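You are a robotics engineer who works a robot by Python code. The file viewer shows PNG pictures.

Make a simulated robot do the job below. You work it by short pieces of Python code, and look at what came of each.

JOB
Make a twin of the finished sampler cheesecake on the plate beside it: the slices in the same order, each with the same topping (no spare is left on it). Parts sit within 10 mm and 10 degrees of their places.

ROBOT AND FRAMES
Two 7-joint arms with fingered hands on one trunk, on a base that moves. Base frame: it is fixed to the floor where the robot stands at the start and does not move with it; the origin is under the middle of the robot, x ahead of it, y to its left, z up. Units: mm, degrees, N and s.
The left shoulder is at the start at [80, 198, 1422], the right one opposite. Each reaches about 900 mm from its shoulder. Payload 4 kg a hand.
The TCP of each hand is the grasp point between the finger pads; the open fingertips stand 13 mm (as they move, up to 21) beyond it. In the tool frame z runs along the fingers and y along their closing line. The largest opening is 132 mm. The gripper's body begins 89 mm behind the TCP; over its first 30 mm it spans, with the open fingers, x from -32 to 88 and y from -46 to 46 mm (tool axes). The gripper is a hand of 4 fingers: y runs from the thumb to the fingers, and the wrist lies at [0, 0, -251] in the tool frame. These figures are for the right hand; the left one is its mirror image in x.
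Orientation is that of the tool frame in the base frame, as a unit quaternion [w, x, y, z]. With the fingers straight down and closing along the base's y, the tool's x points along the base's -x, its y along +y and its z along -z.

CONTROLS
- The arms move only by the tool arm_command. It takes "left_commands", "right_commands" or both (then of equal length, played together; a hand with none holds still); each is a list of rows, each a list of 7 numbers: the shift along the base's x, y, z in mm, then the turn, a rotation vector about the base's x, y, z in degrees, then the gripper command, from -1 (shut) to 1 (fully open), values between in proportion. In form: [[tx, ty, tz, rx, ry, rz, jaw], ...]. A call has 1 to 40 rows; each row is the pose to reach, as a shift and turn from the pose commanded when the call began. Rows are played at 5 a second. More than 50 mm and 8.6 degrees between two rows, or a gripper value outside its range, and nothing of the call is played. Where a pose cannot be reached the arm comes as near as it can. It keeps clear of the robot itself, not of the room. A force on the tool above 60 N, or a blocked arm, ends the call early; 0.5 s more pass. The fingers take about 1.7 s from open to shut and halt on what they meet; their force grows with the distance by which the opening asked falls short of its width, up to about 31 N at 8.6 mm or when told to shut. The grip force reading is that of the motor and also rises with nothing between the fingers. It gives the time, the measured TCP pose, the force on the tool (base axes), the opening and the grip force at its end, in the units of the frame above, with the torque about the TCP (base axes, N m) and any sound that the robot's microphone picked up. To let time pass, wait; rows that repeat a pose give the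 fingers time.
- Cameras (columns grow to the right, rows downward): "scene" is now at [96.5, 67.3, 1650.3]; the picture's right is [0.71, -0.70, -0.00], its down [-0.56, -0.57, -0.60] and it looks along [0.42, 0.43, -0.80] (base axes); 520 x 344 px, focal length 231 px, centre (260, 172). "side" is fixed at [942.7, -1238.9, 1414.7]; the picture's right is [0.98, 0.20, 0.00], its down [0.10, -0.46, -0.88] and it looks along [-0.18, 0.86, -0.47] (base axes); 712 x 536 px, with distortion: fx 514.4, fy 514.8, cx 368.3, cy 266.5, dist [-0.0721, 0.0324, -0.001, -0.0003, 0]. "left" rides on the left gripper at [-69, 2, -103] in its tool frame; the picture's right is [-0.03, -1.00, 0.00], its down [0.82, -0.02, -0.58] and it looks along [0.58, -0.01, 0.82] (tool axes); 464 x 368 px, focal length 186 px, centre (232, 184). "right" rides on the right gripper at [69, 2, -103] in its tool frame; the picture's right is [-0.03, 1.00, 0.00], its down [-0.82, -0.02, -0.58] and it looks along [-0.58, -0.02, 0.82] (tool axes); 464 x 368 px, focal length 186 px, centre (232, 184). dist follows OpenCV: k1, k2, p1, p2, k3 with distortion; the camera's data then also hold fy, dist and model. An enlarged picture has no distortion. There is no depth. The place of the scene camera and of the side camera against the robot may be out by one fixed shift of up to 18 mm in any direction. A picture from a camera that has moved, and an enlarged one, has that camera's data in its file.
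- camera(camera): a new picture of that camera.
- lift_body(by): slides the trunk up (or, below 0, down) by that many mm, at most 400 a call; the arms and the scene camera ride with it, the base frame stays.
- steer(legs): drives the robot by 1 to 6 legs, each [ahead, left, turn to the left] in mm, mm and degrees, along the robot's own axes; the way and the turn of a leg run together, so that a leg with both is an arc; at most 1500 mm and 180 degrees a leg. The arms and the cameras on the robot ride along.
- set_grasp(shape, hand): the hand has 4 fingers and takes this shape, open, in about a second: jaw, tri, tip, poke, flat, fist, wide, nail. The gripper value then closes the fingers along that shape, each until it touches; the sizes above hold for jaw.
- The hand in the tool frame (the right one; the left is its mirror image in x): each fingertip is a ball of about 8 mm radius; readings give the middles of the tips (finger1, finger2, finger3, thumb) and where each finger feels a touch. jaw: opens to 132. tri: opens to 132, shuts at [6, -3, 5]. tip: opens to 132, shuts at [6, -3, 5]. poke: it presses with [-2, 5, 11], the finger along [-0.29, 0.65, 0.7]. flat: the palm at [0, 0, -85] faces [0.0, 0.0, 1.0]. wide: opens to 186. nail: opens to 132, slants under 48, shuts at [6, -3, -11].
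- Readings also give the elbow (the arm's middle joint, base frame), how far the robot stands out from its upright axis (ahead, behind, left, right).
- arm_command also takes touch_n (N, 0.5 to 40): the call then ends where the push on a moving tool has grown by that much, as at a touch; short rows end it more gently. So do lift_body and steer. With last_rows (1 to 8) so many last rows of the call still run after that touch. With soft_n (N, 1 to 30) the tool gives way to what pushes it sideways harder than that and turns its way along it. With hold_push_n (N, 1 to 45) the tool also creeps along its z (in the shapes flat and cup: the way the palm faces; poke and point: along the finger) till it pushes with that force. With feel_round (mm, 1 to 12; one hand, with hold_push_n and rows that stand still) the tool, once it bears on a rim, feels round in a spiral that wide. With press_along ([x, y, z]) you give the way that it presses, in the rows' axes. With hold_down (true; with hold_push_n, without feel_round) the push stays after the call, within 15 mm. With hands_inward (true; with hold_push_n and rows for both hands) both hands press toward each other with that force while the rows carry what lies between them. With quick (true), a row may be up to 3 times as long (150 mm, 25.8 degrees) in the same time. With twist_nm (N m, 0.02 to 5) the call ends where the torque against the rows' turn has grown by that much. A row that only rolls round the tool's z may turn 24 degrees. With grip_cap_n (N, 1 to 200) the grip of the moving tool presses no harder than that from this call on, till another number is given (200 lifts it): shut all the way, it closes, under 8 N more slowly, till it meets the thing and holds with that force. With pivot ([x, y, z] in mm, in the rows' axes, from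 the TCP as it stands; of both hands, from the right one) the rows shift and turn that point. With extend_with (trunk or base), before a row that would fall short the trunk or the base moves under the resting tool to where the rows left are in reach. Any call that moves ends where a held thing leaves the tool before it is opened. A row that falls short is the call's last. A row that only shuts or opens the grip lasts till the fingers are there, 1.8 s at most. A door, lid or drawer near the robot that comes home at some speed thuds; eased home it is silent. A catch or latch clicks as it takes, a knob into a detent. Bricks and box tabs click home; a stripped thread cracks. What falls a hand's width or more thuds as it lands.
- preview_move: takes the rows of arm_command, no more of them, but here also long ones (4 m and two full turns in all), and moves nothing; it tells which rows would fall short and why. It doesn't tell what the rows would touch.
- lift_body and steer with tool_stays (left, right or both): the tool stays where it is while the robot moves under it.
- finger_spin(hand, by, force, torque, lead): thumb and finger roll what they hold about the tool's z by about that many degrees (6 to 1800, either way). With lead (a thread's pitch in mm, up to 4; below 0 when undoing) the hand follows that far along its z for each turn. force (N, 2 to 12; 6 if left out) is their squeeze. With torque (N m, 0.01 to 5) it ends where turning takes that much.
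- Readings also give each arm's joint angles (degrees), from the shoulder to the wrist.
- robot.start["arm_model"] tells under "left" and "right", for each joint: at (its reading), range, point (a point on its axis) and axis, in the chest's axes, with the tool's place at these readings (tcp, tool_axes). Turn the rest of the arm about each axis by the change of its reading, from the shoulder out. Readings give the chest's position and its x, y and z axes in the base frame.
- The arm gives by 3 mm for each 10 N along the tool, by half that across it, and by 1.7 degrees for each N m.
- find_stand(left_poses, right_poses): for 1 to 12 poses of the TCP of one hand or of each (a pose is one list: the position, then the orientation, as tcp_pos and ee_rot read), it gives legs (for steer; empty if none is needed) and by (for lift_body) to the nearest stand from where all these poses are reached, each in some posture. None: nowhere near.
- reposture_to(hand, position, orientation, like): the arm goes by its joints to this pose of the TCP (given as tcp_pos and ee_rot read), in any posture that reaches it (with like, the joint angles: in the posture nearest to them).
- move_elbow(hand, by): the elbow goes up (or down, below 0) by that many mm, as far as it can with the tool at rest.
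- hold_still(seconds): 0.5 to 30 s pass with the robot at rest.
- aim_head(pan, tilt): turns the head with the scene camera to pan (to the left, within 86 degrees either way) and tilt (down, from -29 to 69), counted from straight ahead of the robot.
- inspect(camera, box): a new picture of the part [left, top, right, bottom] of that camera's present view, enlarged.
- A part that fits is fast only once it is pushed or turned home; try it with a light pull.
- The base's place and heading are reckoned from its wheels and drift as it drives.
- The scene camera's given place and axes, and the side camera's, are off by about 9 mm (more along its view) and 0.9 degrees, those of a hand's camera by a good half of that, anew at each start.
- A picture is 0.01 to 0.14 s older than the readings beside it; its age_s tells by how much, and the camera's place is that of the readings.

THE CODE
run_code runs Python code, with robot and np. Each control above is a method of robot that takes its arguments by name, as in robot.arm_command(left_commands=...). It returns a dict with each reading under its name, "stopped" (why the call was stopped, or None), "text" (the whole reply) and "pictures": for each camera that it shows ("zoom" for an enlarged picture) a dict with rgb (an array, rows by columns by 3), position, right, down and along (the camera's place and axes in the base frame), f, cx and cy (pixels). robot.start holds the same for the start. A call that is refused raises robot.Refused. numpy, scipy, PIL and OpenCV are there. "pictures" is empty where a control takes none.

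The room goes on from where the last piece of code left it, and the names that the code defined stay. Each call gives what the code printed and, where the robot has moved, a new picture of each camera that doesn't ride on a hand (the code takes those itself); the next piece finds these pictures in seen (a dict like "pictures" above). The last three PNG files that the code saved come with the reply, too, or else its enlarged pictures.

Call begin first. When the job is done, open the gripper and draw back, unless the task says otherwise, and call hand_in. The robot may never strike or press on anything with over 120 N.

Request:
begin()

```text
The code runs in /workdir/runs/start0.
t: 0.0
left_tcp_pos: [298.5, 384.7, 986.3]
left_ee_rot: [0.0, 0.0, 1.0, -0.001]
left_ft_force: [-0.3, -0.8, 0.2]
left_torque: [0.0, 0.01, 0.0]
left_opening: 131.9
left_finger_force: 0.1
left_shape: jaw
left_fingertips: [[-18.2, 73.8, 4.9], [17.6, 74.0, 5.2], [17.7, -73.4, 4.4], [-18.7, -73.7, 5.3]]
left_joint angles: [40.4, -38.5, 60.7, 91.6, 62.3, -150.7, 111.9]
left_elbow: [76.7, 194.8, 1147.5]
right_tcp_pos: [317.5, 11.5, 1062.7]
right_ee_rot: [0.0, 0.0, 1.0, 0.0]
right_ft_force: [0.2, 0.2, -0.1]
right_torque: [-0.01, 0.01, 0.01]
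right_opening: 131.7
right_finger_force: 0.0
right_shape: jaw
right_fingertips: [[18.7, 74.0, 4.3], [-18.6, 73.5, 5.1], [-17.6, -74.2, 5.4], [18.0, -73.8, 4.8]]
right_joint angles: [-41.4, -42.6, 87.0, 73.6, 105.8, 163.9, 57.2]
right_elbow: [99.9, -180.9, 1203.7]
trunk travel left (down, up): [-831.0, 9.0]
robot x, y, heading: [2.7, -2.9, 0.1]
stands out: [393.0, 275.0, 467.0, 356.0]
chest position: [1.5, 1.4, 1422.5]
chest axes: [[1.0, 0.0, -0.0008], [0.0, 1.0, -0.0006], [0.0008, 0.0006, 1.0]]
head pan, tilt: [45.5, 52.8]
at 0 s; pictures: scene, side
```

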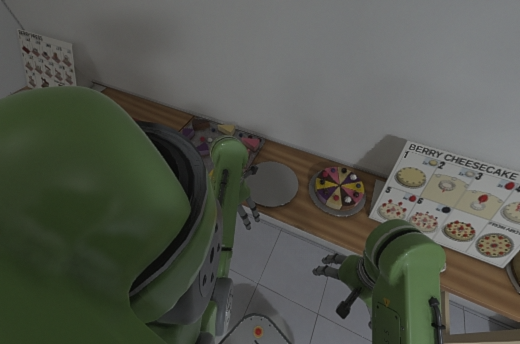

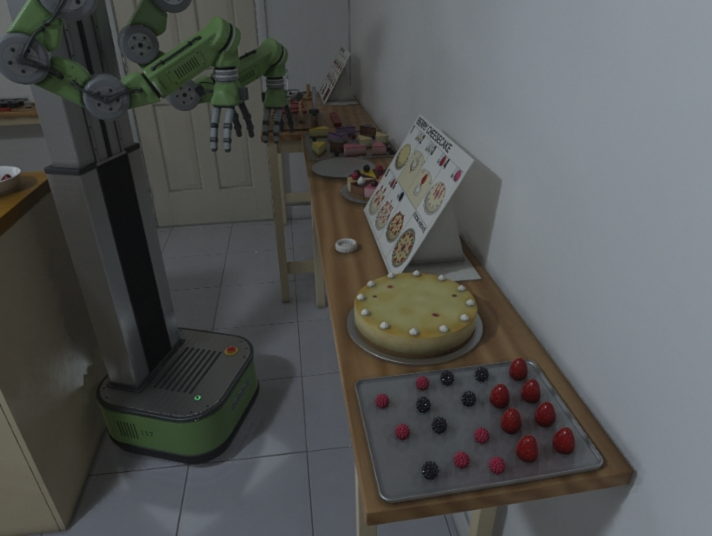

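```python
from PIL import Image
import cv2
print(robot.start.keys())
for k,v in robot.start['pictures'].items():
    print(k,{a:b for a,b in v.items() if a!='rgb'})
r=robot.inspect(camera='scene',box=[290,150,390,230])
print(r['text'])
r=robot.inspect(camera='scene',box=[170,100,310,220])
r=robot.inspect(camera='side',box=[290,100,420,220])
```

```text
dict_keys(['stopped', 'text', 't', 'left_tcp_pos', 'left_ee_rot', 'left_ft_force', 'left_torque', 'left_opening', 'left_finger_force', 'left_shape', 'left_fingertips', 'left_joint angles', 'left_elbow', 'right_tcp_pos', 'right_ee_rot', 'right_ft_force', 'right_torque', 'right_opening', 'right_finger_force', 'right_shape', 'right_fingertips', 'right_joint angles', 'right_elbow', 'trunk travel left (down, up)', 'robot x, y, heading', 'stands out', 'chest position', 'chest axes', 'head pan, tilt', 'pictures', 'arm_model'])
scene {'position': array([  96.5,   67.3, 1650.3]), 'right': array([ 7.134e-01, -7.007e-01, -1.000e-04]), 'down': array([-0.5585, -0.5685, -0.604 ]), 'along': array([ 0.4231,  0.431 , -0.797 ]), 'f': 231.1, 'cx': 260.0, 'cy': 172.0, 'age_s': 0.041}
right {'position': array([ 249.3,   14.9, 1166.5]), 'right': array([ 2.470e-02,  9.997e-01, -3.000e-04]), 'down': array([ 0.817 , -0.02  ,  0.5764]), 'along': array([ 0.5762, -0.0144, -0.8172]), 'f': 185.8, 'cx': 232.0, 'cy': 184.0, 'age_s': 0.019}
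left {'position': array([ 368.3,  386. , 1089.8]), 'right': array([ 2.450e-02, -9.997e-01, -3.000e-04]), 'down': array([-0.816 , -0.0202,  0.5776]), 'along': array([-0.5775, -0.014 , -0.8163]), 'f': 185.8, 'cx': 232.0, 'cy': 184.0, 'age_s': 0.022}
side {'position': array([  942.7, -1238.9,  1414.7]), 'right': array([0.9792, 0.2029, 0.    ]), 'down': array([ 0.0958, -0.4624, -0.8815]), 'along': array([-0.1789,  0.8631, -0.4722]), 'f': 514.4, 'cx': 368.3, 'cy': 266.5, 'fy': 514.8, 'dist': array([-0.0721,  0.0324, -0.001 , -0.0003,  0.    ]), 'model': 'radial', 'age_s': 0.069}
4.30 times; it has an f, cx and cy of its own
at 0 s; pictures: 002_zoom.png, 003_zoom.png, 004_zoom.png
```

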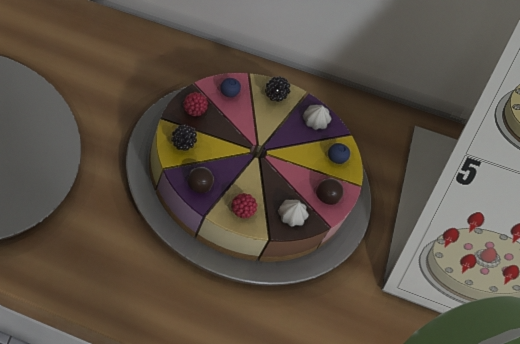

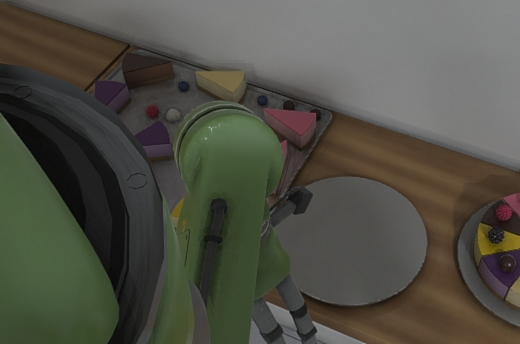

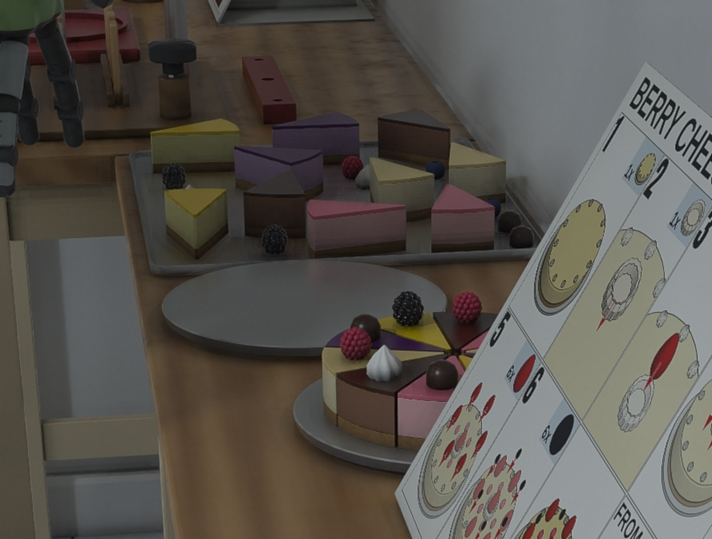

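```python
from scipy.spatial.transform import Rotation as Rot
def ray(p,u,v):
    fy=p.get('fy',p['f'])
    x=(u-p['cx'])/p['f']; y=(v-p['cy'])/fy
    if 'dist' in p and p['dist'] is not None:
        K=np.array([[p['f'],0,p['cx']],[0,fy,p['cy']],[0,0,1]])
        x,y=cv2.undistortPoints(np.array([[[u,v]]],float),K,np.array(p['dist']))[0,0]
    d=np.array(p['along'])+x*np.array(p['right'])+y*np.array(p['down'])
    return np.array(p['position'],float),d/np.linalg.norm(d)
def onz(p,u,v,z):
    o,d=ray(p,u,v); return o+d*(z-o[2])/d[2]
def tri(*obs):
    A=np.zeros((3,3));b=np.zeros(3);rs=[]
    for p,u,v in obs:
        o,d=ray(p,u,v);M=np.eye(3)-np.outer(d,d);A+=M;b+=M@o;rs.append((o,M))
    X=np.linalg.solve(A,b)
    return X,[round(float(np.linalg.norm(M@(X-o))),1) for o,M in rs]
def proj(p,X):
    X=np.atleast_2d(X)-p['position']
    z=X@p['along'];x=X@p['right']/z;y=X@p['down']/z
    if 'dist' in p and p['dist'] is not None:
        k1,k2,p1,p2,k3=p['dist'];r2=x*x+y*y;f=1+k1*r2+k2*r2*r2
        x,y=x*f+2*p1*x*y+p2*(r2+2*x*x),y*f+p1*(r2+2*y*y)+2*p2*x*y
    return np.stack([p['cx']+p['f']*x,p['cy']+p.get('fy',p['f'])*y],1)
def save(p,name,s=1,gain=1.0):
    im=p['rgb'] if isinstance(p,dict) else p
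    im=np.clip(im.astype(float)*gain,0,255).astype(np.uint8)
    if s!=1: im=cv2.resize(im,None,fx=s,fy=s,interpolation=cv2.INTER_CUBIC)
    Image.fromarray(im).save(name+'.png')
def zoom(cam,box): return robot.inspect(camera=cam,box=[int(b) for b in box])['pictures']['zoom']
def cam(c): return robot.camera(camera=c)['pictures'][c]
a=zoom('scene',[290,150,390,230]); b=zoom('side',[290,100,420,220])
print(a['rgb'].shape,b['rgb'].shape)
for nm,pa,pb in [('rasp',(244,205),(355,342)),('cream',(293,212),(384,364)),('choc',(329,190),(441,374)),('black',(184,136),(407,307)),('rasp2',(196,104),(467,306))]:
    print(nm,tri((a,*pa),(b,*pb)))
save(cam('left'),'l',2,1.4);save(cam('right'),'r',2,1.4)
print(robot.start['arm_model'])
```

```text
(344, 520, 3) (539, 712, 3)
rasp (array([601.29369846, 184.23540495, 930.0568551 ]), [6.7, 6.7])
cream (array([627.68106623, 152.06891689, 926.98633355]), [7.2, 7.2])
choc (array([668.01227483, 142.17956584, 926.59526841]), [6.6, 6.6])
black (array([621.02843414, 261.21974667, 931.86699372]), [6.1, 6.1])
rasp2 (array([660.01476529, 275.62332777, 929.95522339]), [6.9, 6.9])
{'left': {'at': [40.44, -38.5, 60.71, 91.64, 62.34, -150.65, 111.9], 'range': [[-107.0, 107.0], [-66.0, 124.0], [-26.0, 95.0], [2.0, 147.0], [-164.0, 164.0], [-164.0, 164.0], [-172.0, 172.0]], 'point': [[78.8, 196.6, 100.4], [78.8, 196.6, 0.3], [-0.6, 128.9, -131.2], [73.2, 191.8, -273.0], [152.2, 259.2, -266.3], [296.6, 382.2, -182.3], [296.7, 382.3, -252.3]], 'axis': [[-0.0008, -0.0006, 1.0], [0.6486, -0.7611, 0.0001], [0.6486, -0.7611, 0.0001], [0.6486, -0.7611, 0.0001], [-0.6958, -0.593, -0.4052], [-0.3238, -0.8042, 0.4985], [-0.0012, -0.0016, 1.0]], 'slides': [False, False, False, False, False, False, False], 'tcp': [296.9, 382.6, -433.6], 'tool_axes': [[-1.0, 0.0003,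 -0.0012], [0.0003, 1.0, 0.0016], [0.0012, 0.0016, -1.0]]}, 'right': {'at': [-41.42, -42.6, 87.04, 73.59, 105.82, 163.87, 57.23], 'range': [[-107.0, 107.0], [-66.0, 124.0], [-26.0, 95.0], [2.0, 147.0], [-164.0, 164.0], [-164.0, 164.0], [-172.0, 172.0]], 'point': [[78.8, -198.5, 100.1], [78.8, -198.4, 0.1], [-6.3, -273.5, -123.7], [101.3, -178.7, -218.2], [178.6, -110.5, -204.0], [315.8, 10.6, -106.3], [315.9, 10.7, -176.3]], 'axis': [[0.0008, 0.0006, -1.0], [0.6615, -0.7499, 0.0001], [0.6615, -0.7499, 0.0001], [0.6615, -0.7499, 0.0001], [0.6615, 0.5836, 0.471], [0.469, 0.7285, -0.4994], [0.0008, 0.0006, -1.0]], 'slides': [False, False, False, False, False, False, False], 'tcp': [316.0, 10.8, -357.6], 'tool_axes': [[-1.0, -0.0001, -0.0008], [0.0, 1.0, 0.0006], [0.0008, 0.0006, -1.0]]}}
at 0 s; pictures: l.png, r.png
```

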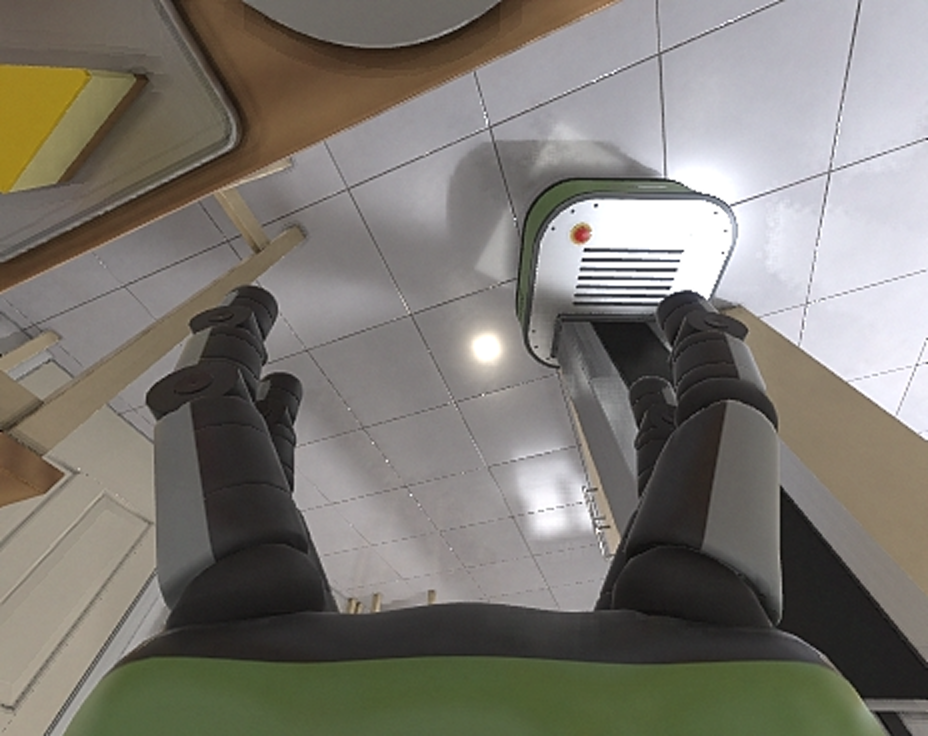

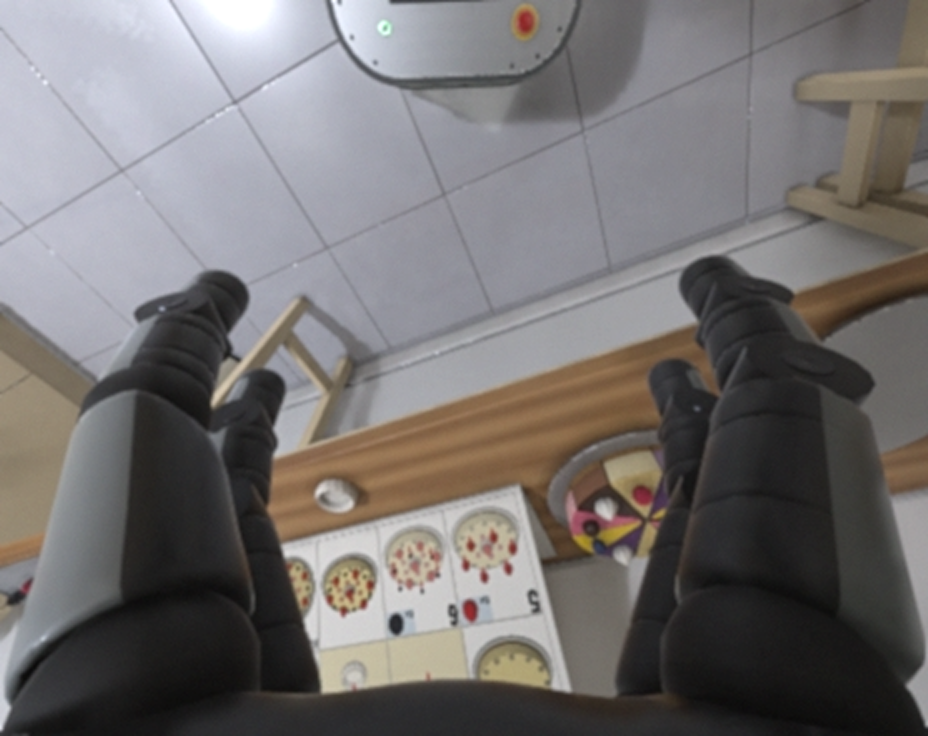

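```python
S=robot.start['pictures']
sc=S['scene'];sd=S['side']
for z in (860,875):
    print(z,[onz(sc,u,v,z).round() for u,v in [(255,210),(350,249),(450,292),(273,184),(337,191),(93,81),(300,151)]])
    print(z,[onz(sd,u,v,z).round() for u,v in [(368,518),(634,473),(303,150),(346,245),(338,166)]])
print('floor',[onz(sd,u,v,0).round() for u,v in [(62,530),(110,455),(200,462),(258,390),(285,302),(320,305)]])
ims=[]
for pan,tilt in [(0,60),(70,45),(-70,50)]:
    r=robot.aim_head(pan=pan,tilt=tilt)
    p=cam('scene'); print(p['position'])
    save(p,f'h{pan}',1.5,1.5)
```

```text
860 [array([375., 378., 860.]), array([504.,  43., 860.]), array([ 609., -246.,  860.]), array([511., 413., 860.]), array([670., 208., 860.]), array([ 277., 1709.,  860.]), array([733., 452., 860.])]
860 [array([ 862., -853.,  860.]), array([1195., -721.,  860.]), array([279., 683., 860.]), array([ 656., -126.,  860.]), array([470., 504., 860.])]
875 [array([370., 372., 875.]), array([496.,  43., 875.]), array([ 599., -240.,  875.]), array([503., 406., 875.]), array([660., 205., 875.]), array([ 273., 1678.,  875.]), array([721., 445., 875.])]
875 [array([ 865., -864.,  875.]), array([1188., -735.,  875.]), array([297., 631., 875.]), array([ 663., -156.,  875.]), array([483., 457., 875.])]
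floor [array([-158., -497.,    0.]), array([-196., -209.,    0.]), array([ 129., -166.,    0.]), array([185., 221.,   0.]), array([ 64., 879.,   0.]), array([249., 889.,   0.])]
[1.1340e+02 1.0000e+00 1.6393e+03]
[  66.8   97.9 1663.6]
[  64.5  -89.8 1654.9]
at 6 s; pictures: scene, side, h0.png, h70.png, h-70.png
```

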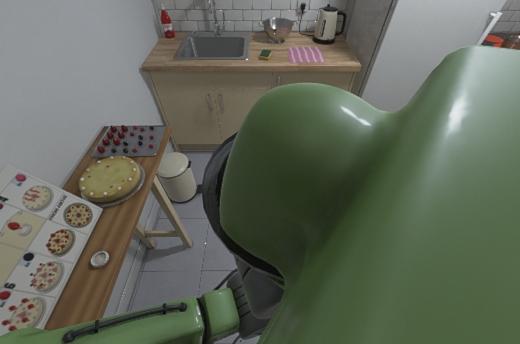

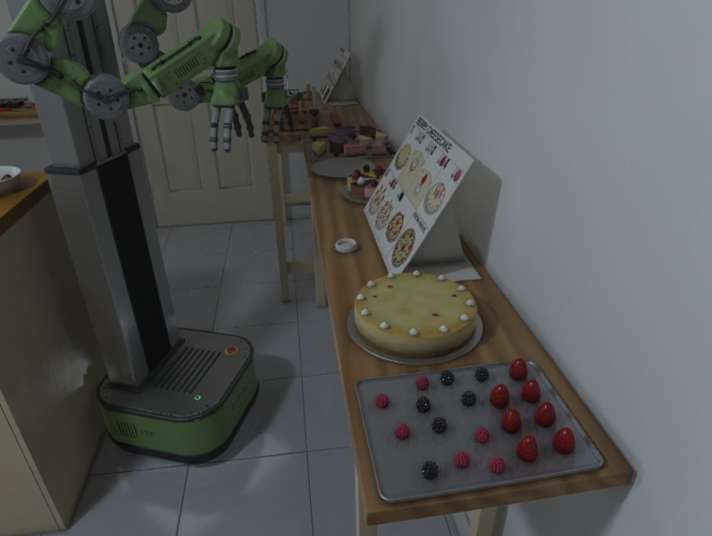

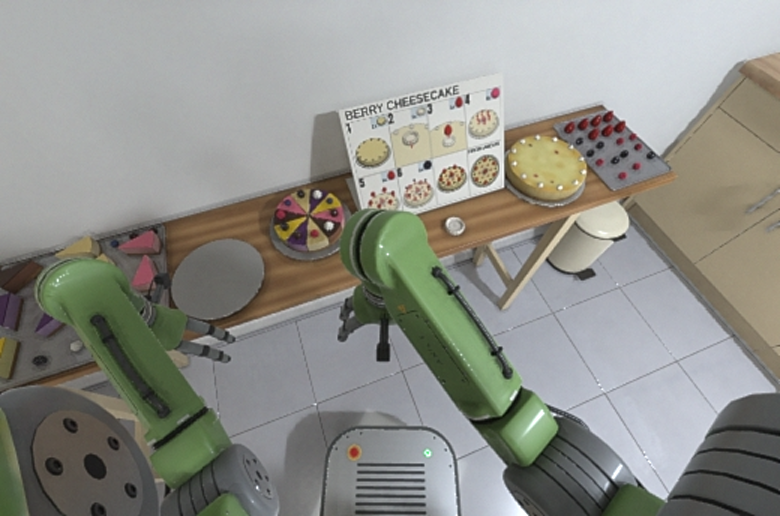

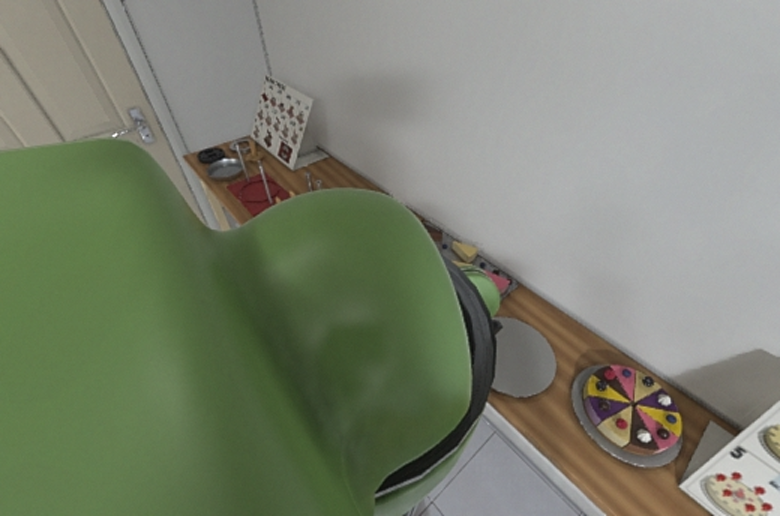

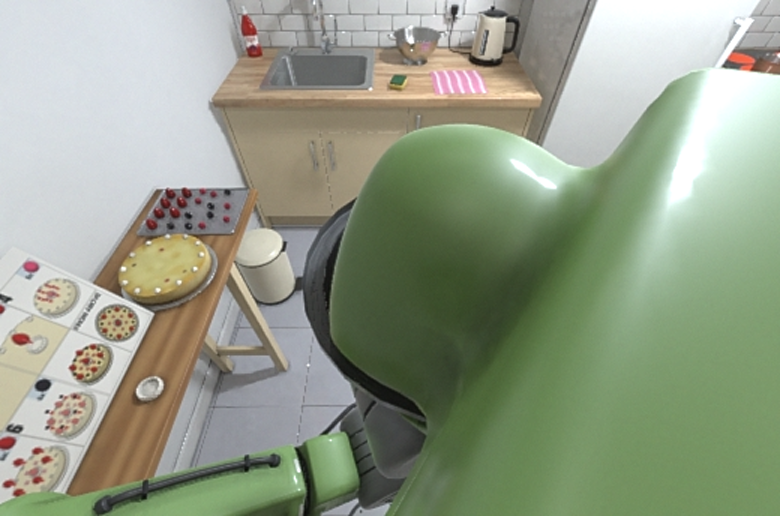

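```python
r=robot.aim_head(pan=0,tilt=60)
r=robot.arm_command(left_commands=[[0,0,40,0,0,0,1],[0,0,80,0,0,0,1]])
print(r['left_tcp_pos'],r['stopped'])
r=robot.steer(legs=[[75,28,0],[0,0,20.5],[120,230,0]])
print(r['text'])
```

```text
[298.0, 381.7, 1016.7] None
t: 11.2
left_tcp_pos: [369.9, 416.2, 1018.1]
left_ee_rot: [0.0, -0.008, 1.0, 0.001]
left_ft_force: [0.6, 0.1, 0.0]
left_torque: [0.0, 0.0, -0.02]
left_opening: 131.9
left_finger_force: 0.0
left_shape: jaw
left_fingertips: [[-18.2, 73.8, 4.9], [17.6, 74.0, 5.2], [17.7, -73.4, 4.4], [-18.7, -73.7, 5.3]]
left_joint angles: [40.2, -40.8, 68.4, 90.2, 72.6, -162.3, 122.4]
left_elbow: [153.6, 227.3, 1160.6]
right_tcp_pos: [391.9, 46.2, 1062.6]
right_ee_rot: [-0.001, -0.008, 1.0, 0.0]
right_ft_force: [0.3, 0.6, -1.0]
right_torque: [0.0, 0.01, 0.02]
right_opening: 131.7
right_finger_force: 0.1
right_shape: jaw
right_fingertips: [[18.7, 74.0, 4.3], [-18.6, 73.5, 5.1], [-17.6, -74.2, 5.4], [18.0, -73.8, 4.8]]
right_joint angles: [-41.4, -43.2, 88.4, 72.9, 105.4, 164.4, 56.8]
right_elbow: [180.7, -147.5, 1201.4]
the left upper arm leant on something, up to 135 N
trunk travel left (down, up): [-828.0, 12.0]
robot x, y, heading: [72.5, 26.7, 0.9]
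stands out: [395.0, 275.0, 467.0, 357.0]
chest position: [76.5, 29.1, 1418.3]
chest axes: [[0.9999, 0.0158, -0.0009], [-0.0158, 0.9999, -0.0007], [0.0009, 0.0007, 1.0]]
head pan, tilt: [-0.1, 60.1]
hardest press of base, trunk or arm so far: 132 N
stops so far: 1
stopped in leg 2: the robot was blocked (trunk on the other arm, left, 1.29 m up); the commanded pose is now the measured one
at 11 s; hardest press of base, trunk or arm so far: 132 N; pictures: scene, side
```

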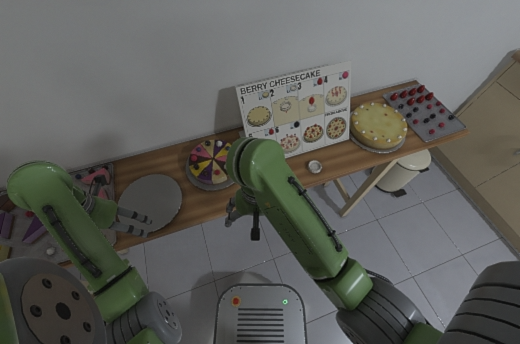

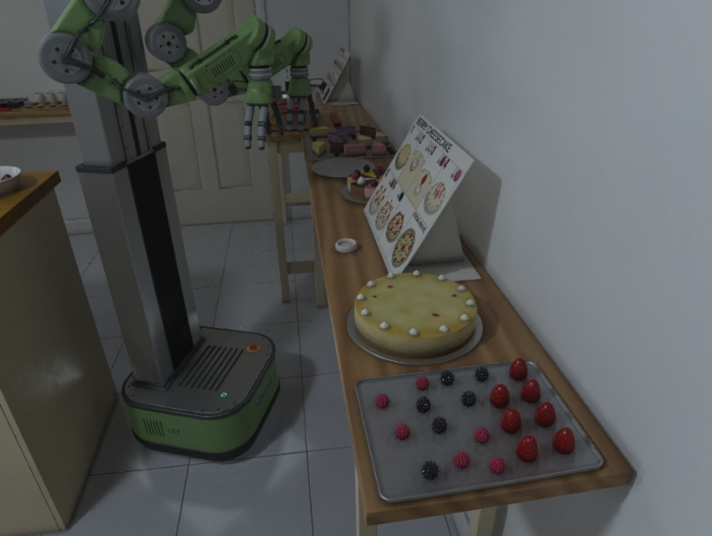

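```python
print(robot.preview_move(left_commands=[[20,0,-5,0,0,0,1],[50,0,-10,0,0,0,1],[90,0,-10,0,0,0,1]])['text'])
M=robot.start['arm_model']
def fk(side,q,chest=None,axes=None):
    m=M[side];R=np.eye(3);t=np.zeros(3);pts=[]
    for i in range(7):
        p=np.array(m['point'][i]);ax=np.array(m['axis'][i]);ax=ax/np.linalg.norm(ax)
        pts.append(R@p+t)
        Ri=Rot.from_rotvec(ax*np.radians(q[i]-m['at'][i])).as_matrix()
        t=R@(p-Ri@p)+t;R=R@Ri
    return R@np.array(m['tcp'])+t,R@np.array(m['tool_axes']).T,np.array(pts)
print(fk('left',r['left_joint angles']))
print(fk('right',r['right_joint angles']))
z=zoom('side',[20,0,330,200]);save(z,'z',1,1.5)
```

```text
every row is in reach
left fingertips at the last pose, as now bent (base frame): [[475.0, 490.0, 1003.0], [439.0, 489.0, 1003.0], [441.0, 341.0, 1003.0], [477.0, 342.0, 1003.0]]
(array([ 298.32722996,  382.65082867, -399.55603612]), array([[-0.99999907,  0.00104648,  0.00151246],
       [ 0.00104992,  0.99999448,  0.00354862],
       [-0.00150922,  0.00354984, -0.99999456]]), array([[ 7.88000000e+01,  1.96600000e+02,  1.00400000e+02],
       [ 7.87997491e+01,  1.96600336e+02,  3.00000001e-01],
       [-4.85049232e+00,  1.25882429e+02, -1.26906583e+02],
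       [ 7.90579962e+01,  1.96794155e+02, -2.58970895e+02],
       [ 1.57798247e+02,  2.63406053e+02, -2.45133337e+02],
       [ 2.97951168e+02,  3.81763853e+02, -1.48257385e+02],
       [ 2.98070574e+02,  3.81997531e+02, -2.18257036e+02]]))
(array([ 315.55095473,   10.67525508, -354.14499917]), array([[-9.99999725e-01,  9.23404620e-04, -7.22684795e-04],
       [ 8.22257726e-04,  9.99999328e-01,  9.22836349e-04],
       [ 7.23503541e-04,  9.22168571e-04, -9.99999813e-01]]), array([[ 7.88000000e+01, -1.98500000e+02,  1.00100000e+02],
       [ 7.88000140e+01, -1.98399972e+02,  1.00000028e-01],
       [-7.29413977e+00, -2.74323286e+02, -1.22504678e+02],
       [ 1.01269626e+02, -1.78740161e+02, -2.15094230e+02],
       [ 1.78580350e+02, -1.10578665e+02, -2.00768296e+02],
       [ 3.15733126e+02,  1.03944576e+01, -1.02845063e+02],
       [ 3.15727026e+02,  1.05166833e+01, -1.72845099e+02]]))
at 11 s; hardest press of base, trunk or arm so far: 132 N; pictures: scene, side, z.png
```

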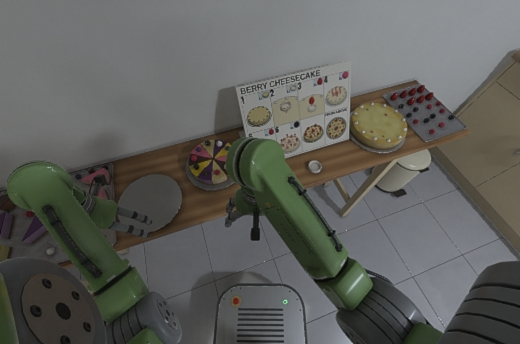

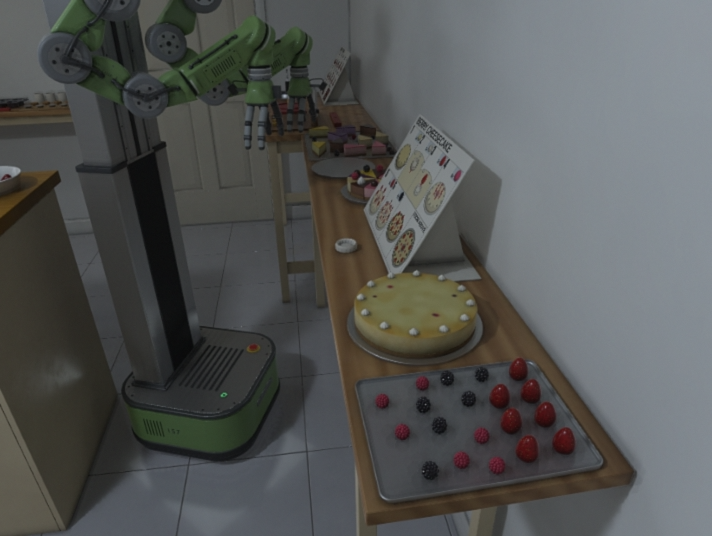

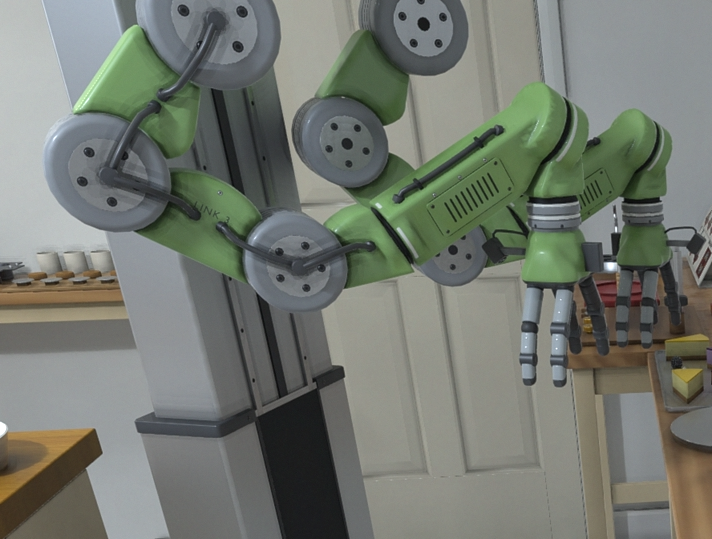

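```python
def brief(r,side='left'):
    keys=[side+'_tcp_pos',side+'_ee_rot',side+'_ft_force',side+'_opening',side+'_finger_force',side+'_joint angles','stopped']
    print('t',r['t'],{k.replace(side+'_',''):r.get(k) for k in keys})
    for l in r['text'].split('\n'):
        if not any(l.startswith(s) for s in ('left_','right_','t:','trunk travel','robot x','stands out','chest','head pan','at ','hardest press','stops so far')): print('  >>',l)
rows=[[90*k/8,-40*k/8,-10*k/8,0,0,0,1] for k in range(1,9)]
r=robot.arm_command(left_commands=rows);brief(r);print(r['text'])
print(fk('left',r['left_joint angles'])[2].round())
```

```text
t 13.9 {'tcp_pos': [457.5, 376.6, 1008.8], 'ee_rot': [0.0, -0.008, 1.0, 0.001], 'ft_force': [0.7, 0.4, 0.0], 'opening': 131.9, 'finger_force': 0.1, 'joint angles': [25.1, -32.0, 70.4, 74.1, 59.5, -147.3, 124.5], 'stopped': None}
  >> left joints allow a turn about the tool's z of: [310.0, -50.0]
t: 13.9
left_tcp_pos: [457.5, 376.6, 1008.8]
left_ee_rot: [0.0, -0.008, 1.0, 0.001]
left_ft_force: [0.7, 0.4, 0.0]
left_torque: [0.03, 0.0, -0.02]
left_opening: 131.9
left_finger_force: 0.1
left_shape: jaw
left_fingertips: [[-18.2, 73.8, 4.9], [17.6, 74.0, 5.2], [17.7, -73.4, 4.4], [-18.7, -73.7, 5.3]]
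left_joint angles: [25.1, -32.0, 70.4, 74.1, 59.5, -147.3, 124.5]
left_elbow: [191.6, 244.9, 1177.1]
right_tcp_pos: [392.0, 46.1, 1062.5]
right_ee_rot: [-0.001, -0.008, 1.0, 0.0]
right_ft_force: [1.4, 0.0, -0.6]
right_torque: [0.0, -0.02, 0.01]
right_opening: 131.7
right_finger_force: 0.0
right_shape: jaw
right_fingertips: [[18.7, 74.0, 4.3], [-18.6, 73.5, 5.1], [-17.6, -74.2, 5.4], [18.0, -73.8, 4.8]]
right_joint angles: [-41.4, -41.7, 84.6, 74.9, 106.5, 163.1, 58.0]
right_elbow: [177.3, -149.8, 1207.4]
left joints allow a turn about the tool's z of: [310.0, -50.0]
trunk travel left (down, up): [-828.0, 12.0]
robot x, y, heading: [72.4, 26.7, 0.9]
stands out: [483.0, 275.0, 426.0, 355.0]
chest position: [77.1, 28.1, 1427.9]
chest axes: [[0.9999, 0.0157, -0.0012], [-0.0157, 0.9999, -0.0006], [0.0012, 0.0006, 1.0]]
head pan, tilt: [-0.1, 60.1]
hardest press of base, trunk or arm so far: 132 N
stops so far: 1
[[  79.  197.  100.]
 [  79.  197.    0.]
 [  -2.  159. -142.]
 [ 118.  215. -251.]
 [ 213.  259. -247.]
 [ 386.  341. -168.]
 [ 386.  341. -238.]]
at 14 s; hardest press of base, trunk or arm so far: 132 N; pictures: scene, side
```

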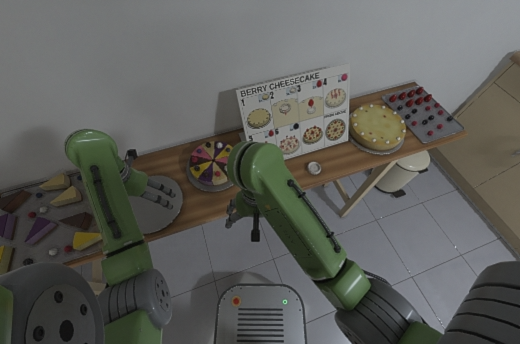

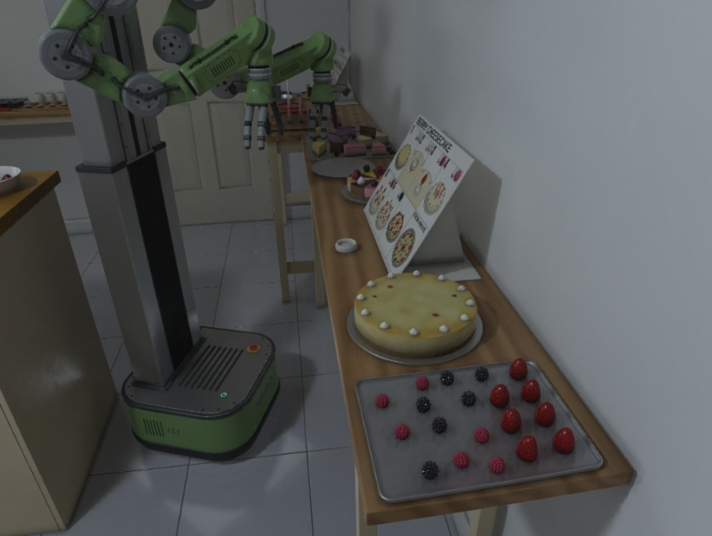

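```python
rows=[[25*k/6,-70*k/6,15*k/6,0,0,0,1] for k in range(1,7)]
print(robot.preview_move(left_commands=rows)['text'])
r=robot.arm_command(left_commands=rows);brief(r)
pts=fk('left',r['left_joint angles'])[2];print(pts.round())
if pts[2][1]>170 and r['stopped'] is None:
    r=robot.steer(legs=[[0,0,19.6]],touch_n=15);brief(r);print(r['robot x, y, heading'])
```

```text
every row is in reach
left fingertips at the last pose, as now bent (base frame): [[500.0, 380.0, 1018.0], [464.0, 379.0, 1018.0], [466.0, 231.0, 1018.0], [502.0, 232.0, 1018.0]]
t 15.5 {'tcp_pos': [481.2, 305.9, 1024.5], 'ee_rot': [0.0, -0.008, 1.0, 0.002], 'ft_force': [0.2, 0.1, -0.8], 'opening': 131.9, 'finger_force': 0.0, 'joint angles': [12.3, -35.6, 78.2, 69.7, 59.1, -147.0, 136.9], 'stopped': None}
  >> left joints allow a turn about the tool's z of: [320.0, -30.0]
[[  79.  197.  100.]
 [  79.  197.    0.]
 [ -17.  176. -136.]
 [ 120.  206. -235.]
 [ 222.  228. -232.]
 [ 410.  269. -153.]
 [ 410.  269. -223.]]
t 18.7 {'tcp_pos': [366.5, 425.9, 1024.2], 'ee_rot': [0.0, -0.176, 0.984, 0.001], 'ft_force': [-0.4, -0.3, 0.0], 'opening': 131.9, 'finger_force': 0.1, 'joint angles': [12.5, -35.6, 78.2, 69.7, 59.2, -147.0, 136.8], 'stopped': None}
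[77.6, 26.3, 20.2]
at 19 s; hardest press of base, trunk or arm so far: 132 N; pictures: scene, side
```

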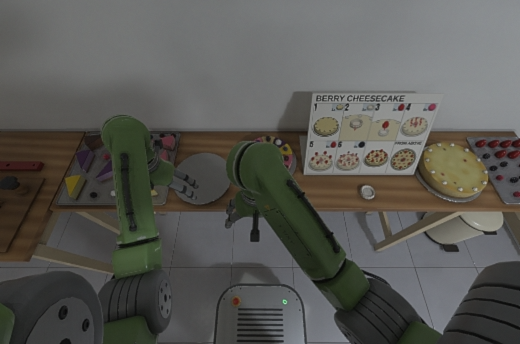

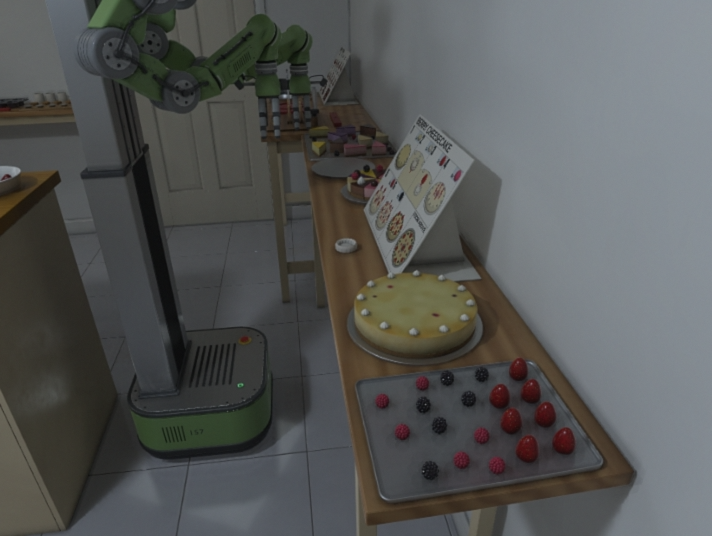

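```python
r=robot.steer(legs=[[85,262,0]],touch_n=15);brief(r);print(r['robot x, y, heading'])
print(r['right_tcp_pos'],r['chest position'],r['chest axes'])
```

```text
t 24.7 {'tcp_pos': [352.3, 697.8, 1023.8], 'ee_rot': [0.0, -0.176, 0.984, 0.001], 'ft_force': [-0.3, 0.6, 0.3], 'opening': 131.9, 'finger_force': 0.0, 'joint angles': [12.5, -35.7, 78.2, 69.8, 59.3, -147.0, 136.8], 'stopped': None}
[64.2, 302.7, 20.4]
[355.2, 421.6, 1064.0] [63.8, 301.2, 1427.6] [[0.9376, 0.3477, -0.0009], [-0.3477, 0.9376, -0.0009], [0.0005, 0.0012, 1.0]]
at 25 s; hardest press of base, trunk or arm so far: 132 N; pictures: scene, side
```

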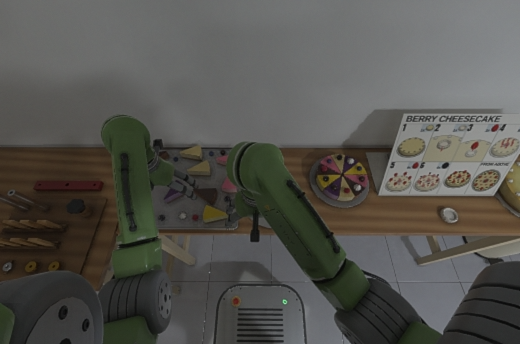

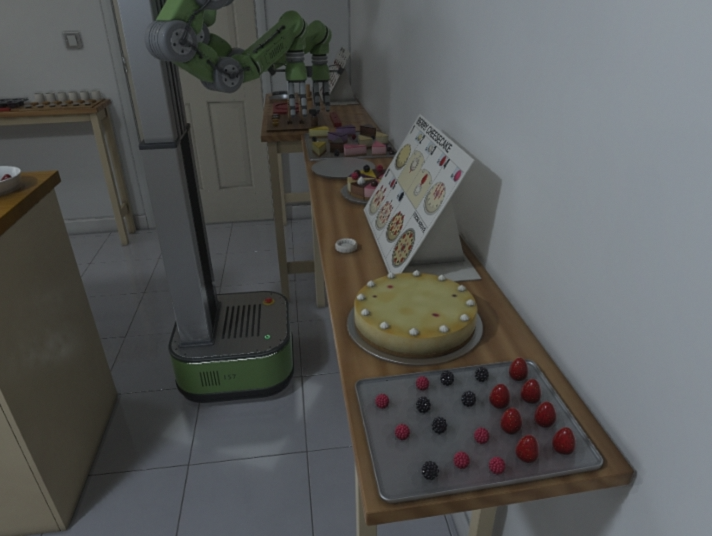

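```python
HEAD=20.35
RW=Rot.from_euler('z',HEAD,degrees=True).as_matrix()  # W -> base
R0=np.diag([-1.,1,-1])
ST={'r':r}
def toW(p):
    q=dict(p)
    for k in ('position','right','down','along'): q[k]=RW.T@np.array(p[k],float)
    return q
def pose(side='left',r=None):
    r=r or ST['r'];q=r[side+'_ee_rot']
    return RW.T@np.array(r[side+'_tcp_pos']),RW.T@Rot.from_quat([q[1],q[2],q[3],q[0]]).as_matrix()
def Ryaw(psi): return Rot.from_euler('z',psi,degrees=True).as_matrix()@R0
def yaw_of(R): return np.degrees(np.arctan2(-R[0,1],R[1,1]))
GR={'left':1.0,'right':1.0}
def clearance(side,r=None):
    r=r or ST['r'];return abs(fk(side,r[side+'_joint angles'])[2][2][1])
def show(side='left',r=None):
    r=r or ST['r'];p,R=pose(side,r)
    print(f"t{r['t']} {side} W",p.round(1),'yaw %.1f'%yaw_of(R),'zax',R[:,2].round(3),'F',(RW.T@np.array(r[side+'_ft_force'])).round(1),'open',r[side+'_opening'],'gf',r[side+'_finger_force'],'q',np.round(r[side+'_joint angles']).astype(int).tolist(),'clr %.0f'%clearance(side,r),'stop',r['stopped'])
    for l in r['text'].split('\n'):
        if not any(l.startswith(s) for s in ('left_','right_','t:','trunk travel','robot x','stands out','chest','head pan','at ','hardest press','stops so far','left joints allow','right joints allow')): print('  >>',l)
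        elif 'touch' in l and l.startswith(side): print('  >>',l)
def mkrows(side,p=None,R=None,g=None,step=30,astep=7,dyaw=None,ease=True,hold=0,via=None):
    p0,Ra=pose(side)
    p=p0 if p is None else np.array(p,float)
    if g is None: g=GR[side]
    if dyaw is None:
        rv=np.zeros(3) if R is None else Rot.from_matrix(R@Ra.T).as_rotvec()
        ang=np.degrees(np.linalg.norm(rv));f=lambda s:Rot.from_rotvec(rv*s)
    else:
        Rz=Rot.from_euler('z',dyaw,degrees=True)
        rv=np.zeros(3) if R is None else (Rot.from_matrix(R@Ra.T)*Rz.inv()).as_rotvec()
        ang=abs(dyaw)+np.degrees(np.linalg.norm(rv));f=lambda s:Rot.from_rotvec(rv*s)*Rot.from_euler('z',dyaw*s,degrees=True)
    d=p-p0
    n=int(max(1,np.ceil(np.linalg.norm(d)/step),np.ceil(ang/astep)))
    ss=[k/n for k in range(1,n+1)]
    if ease and n>=2: ss=[0.4/n]+ss[:-1]+[1-0.35/n,1]
    ss+= [1]*hold
    return [list(RW@d*s)+list(np.degrees(RW@f(s).as_rotvec()))+[g] for s in ss]
class Halt(Exception): pass
def go(p=None,R=None,g=None,side='left',step=30,astep=7,dyaw=None,hold=0,check=True,quiet=False,tol=4,**kw):
    rows=mkrows(side,p,R,g,step,astep,dyaw,hold=hold)
    assert len(rows)<=40,len(rows)
    if check and (p is not None or R is not None):
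        t=robot.preview_move(**{side+'_commands':rows})['text']
        if not t.startswith('every row is in reach'): print(t);raise Halt('preview')
    r=robot.arm_command(**{side+'_commands':rows},**kw);ST['r']=r
    if g is not None: GR[side]=g
    if not quiet or r['stopped']: show(side)
    if 'touch_n' not in kw and 'hold_push_n' not in kw:
        if r['stopped']: raise Halt('stopped')
        if p is not None and np.linalg.norm(pose(side)[0]-p)>tol: show(side);raise Halt('short')
    if 'leant' in r['text'] or clearance(side)<145: show(side);raise Halt('trunk')
    return r
def Z(c,box): return toW(zoom(c,box))
def C(c): return toW(cam(c))
show('left');show('right')
go([510,60,1062],side='right')
go([530,-20,1062],side='right')
go([570,600,1024])
```

```text
t24.7 left W [ 573.   531.7 1023.8] yaw -0.1 zax [ 0.     0.002 -1.   ] F [-0.1  0.7  0.3] open 131.9 gf 0.0 q [12, -36, 78, 70, 59, -147, 137] clr 176 stop None
t24.7 right W [ 479.6  271.8 1064. ] yaw -0.1 zax [-0.002 -0.002 -1.   ] F [ 0.6 -0.2 -0.2] open 131.7 gf 0.0 q [-42, -42, 85, 75, 106, 163, 58] clr 272 stop None
t27.5 right W [ 510.    58.3 1062.2] yaw -0.1 zax [-0.002  0.    -1.   ] F [ 0.8 -0.2  1.4] open 131.7 gf 0.0 q [1, -58, 90, 84, 112, 157, 21] clr 197 stop None
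right hand would fall short: row 3, 4, 5 (row 3: the arm would meet the robot's body; short by 27.0 mm and 0.0 degrees; no clear posture reaches the last pose from here; it does with the base 0.0 mm ahead and 100.0 to the left; it does with the tool turned by [-14.0, -5.0, 0.0] degrees about the base axes; with extend_with the robot looks for a place from which the rows are in reach)
right fingertips at the last pose, as now bent (base frame): [[460.0, 229.0, 1057.0], [494.0, 241.0, 1057.0], [546.0, 103.0, 1057.0], [512.0, 90.0, 1057.0]]
Traceback (most recent call last):
  File "code9", line 60, in <module>
    go([530,-20,1062],side='right')
    ~~^^^^^^^^^^^^^^^^^^^^^^^^^^^^^
  File "code9", line 47, in go
    if not t.startswith('every row is in reach'): print(t);raise Halt('preview')
                                                           ^^^^^^^^^^^^^^^^^^^^^
Halt: preview
at 28 s; hardest press of base, trunk or arm so far: 132 N; pictures: scene, side
```

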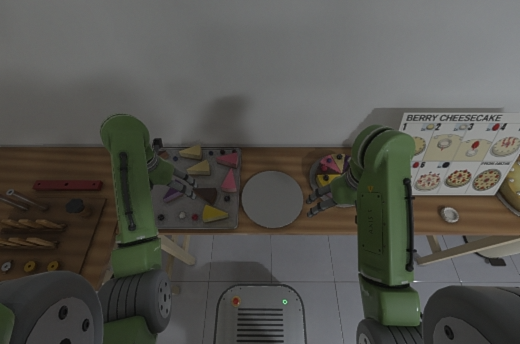

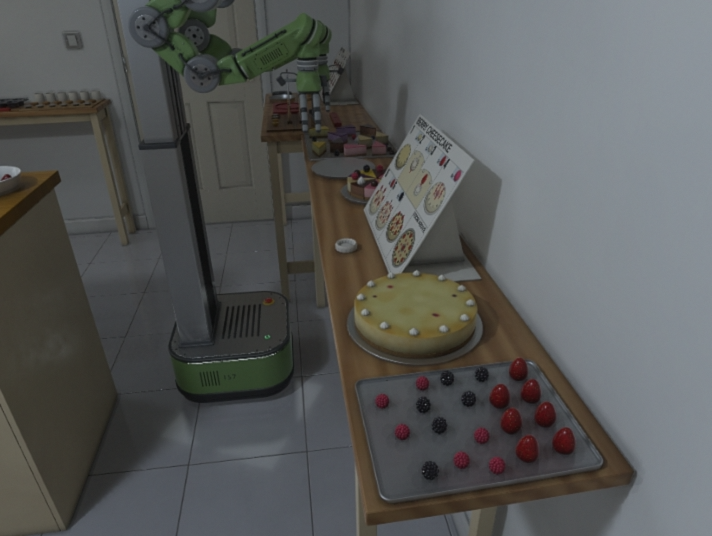

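```python
def pv(p=None,R=None,side='left',dyaw=None):
    return robot.preview_move(**{side+'_commands':mkrows(side,p,R,dyaw=dyaw)})['text'].split('\n')[0][:330]
for p in ([550,-70,1000],[550,-130,1000],[560,-40,1020],[480,-60,980],[540,-200,990]):
    print(p,pv(p,side='right'))
print(pv([570,600,1024]));print(pv([600,620,1024]))
```

```text
[550, -70, 1000] right hand would fall short: row 3, 4, 5, 6, 7 (row 3: the arm would meet the robot's body; short by 29.0 mm and 0.0 degrees; another posture of the arm reaches the last pose; with extend_with the robot looks for a place from which the rows are in reach)
[550, -130, 1000] right hand would fall short: row 3, 4, 5, 6, 7, 8, 9 (row 3: the arm would meet the robot's body; short by 29.0 mm and 0.0 degrees; another posture of the arm reaches the last pose; with extend_with the robot looks for a place from which the rows are in reach)
[560, -40, 1020] right hand would fall short: row 3, 4, 5, 6 (row 3: the arm would meet the robot's body; short by 26.0 mm and 0.0 degrees; another posture of the arm reaches the last pose; with extend_with the robot looks for a place from which the rows are in reach)
[480, -60, 980] right hand would fall short: row 3, 4, 5, 6, 7 (row 3: the arm would meet the robot's body; short by 29.0 mm and 0.0 degrees; another posture of the arm reaches the last pose; with extend_with the robot looks for a place from which the rows are in reach)
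[540, -200, 990] right hand would fall short: row 2, 3, 4, 5, 6, 7, 8, 9, 10, 11 (row 2: the arm would meet the robot's body; short by 3.0 mm and 0.0 degrees; another posture of the arm reaches the last pose; with extend_with the robot looks for a place from which the rows are in reach)
every row is in reach
every row is in reach
at 28 s; hardest press of base, trunk or arm so far: 132 N; pictures: scene, side
```

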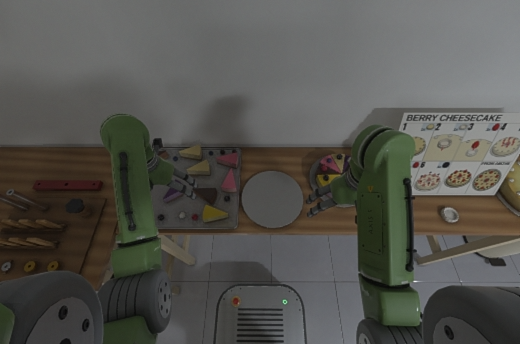

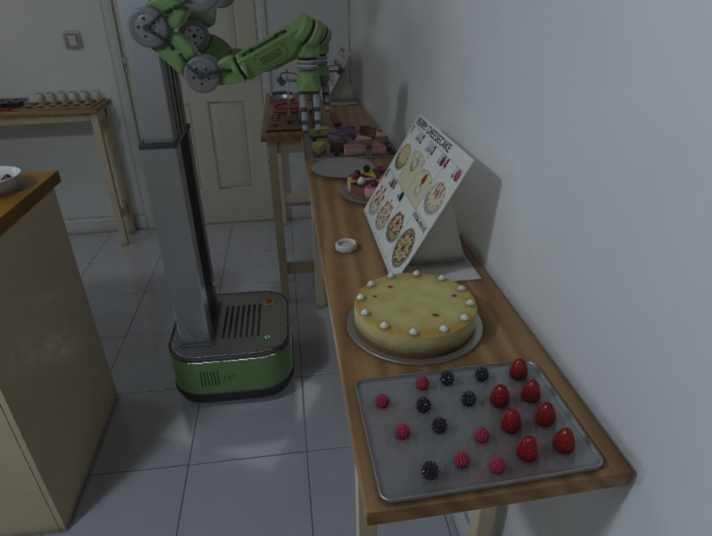

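```python
go([545,65,1000],side='right')
for p in ([550,-70,1000],[550,-130,1000],[540,-200,990]):
    print(p,pv(p,side='right'))
print(fk('right',ST['r']['right_joint angles'])[2].round())
```

```text
t28.9 right W [545.2  65.5 999.3] yaw -0.1 zax [-0.004 -0.001 -1.   ] F [ 0.4  0.3 -0.1] open 131.7 gf 0.0 q [-1, -42, 72, 81, 122, 146, 33] clr 200 stop None
[550, -70, 1000] every row is in reach
[550, -130, 1000] every row is in reach
[540, -200, 990] every row is in reach
[[  79. -198.  100.]
 [  79. -198.    0.]
 [ -32. -200. -126.]
 [  84. -198. -252.]
 [ 188. -196. -250.]
 [ 381. -193. -173.]
 [ 381. -193. -243.]]
at 29 s; hardest press of base, trunk or arm so far: 132 N; pictures: scene, side
```

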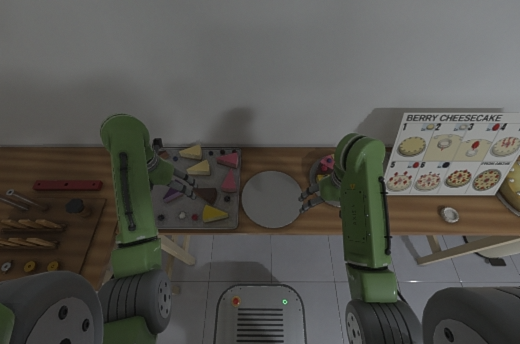

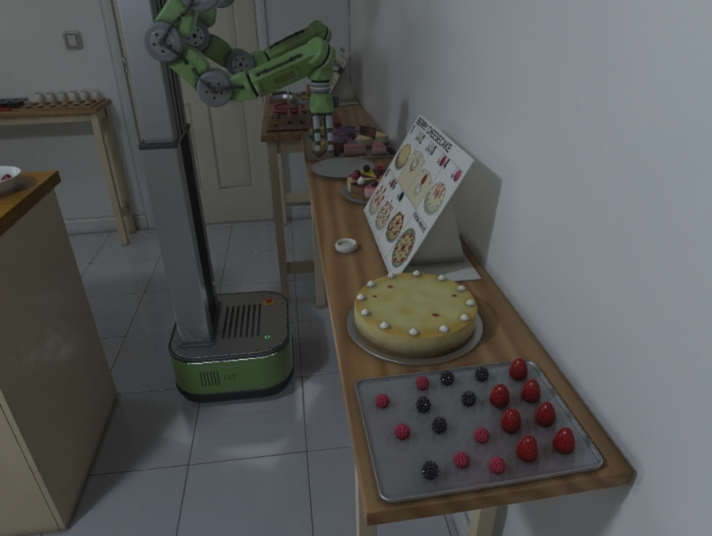

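```python
go([558,-110,1000],side='right')
go([610,660,1024])
r=robot.aim_head(pan=0,tilt=60);ST['r']=r
H={}
H['tray']=Z('scene',[135,140,255,240]);H['plate']=Z('scene',[228,155,322,240]);H['model']=Z('scene',[298,145,385,215])
for k in H: save(H[k],k,2,1.5)
```

```text
t31.4 right W [ 557.4 -109.7 1000. ] yaw 0.0 zax [-0.002  0.    -1.   ] F [ 0.5  0.9 -0.7] open 131.7 gf 0.1 q [29, -30, 73, 67, 123, 144, 4] clr 158 stop None
t33.2 left W [ 609.4  660.1 1024. ] yaw -0.1 zax [ 0.  0. -1.] F [0.2 0.7 0.2] open 131.9 gf 0.1 q [29, -14, 71, 53, 57, -144, 118] clr 177 stop None
at 34 s; hardest press of base, trunk or arm so far: 132 N; pictures: scene, side, tray.png, plate.png, model.png
```

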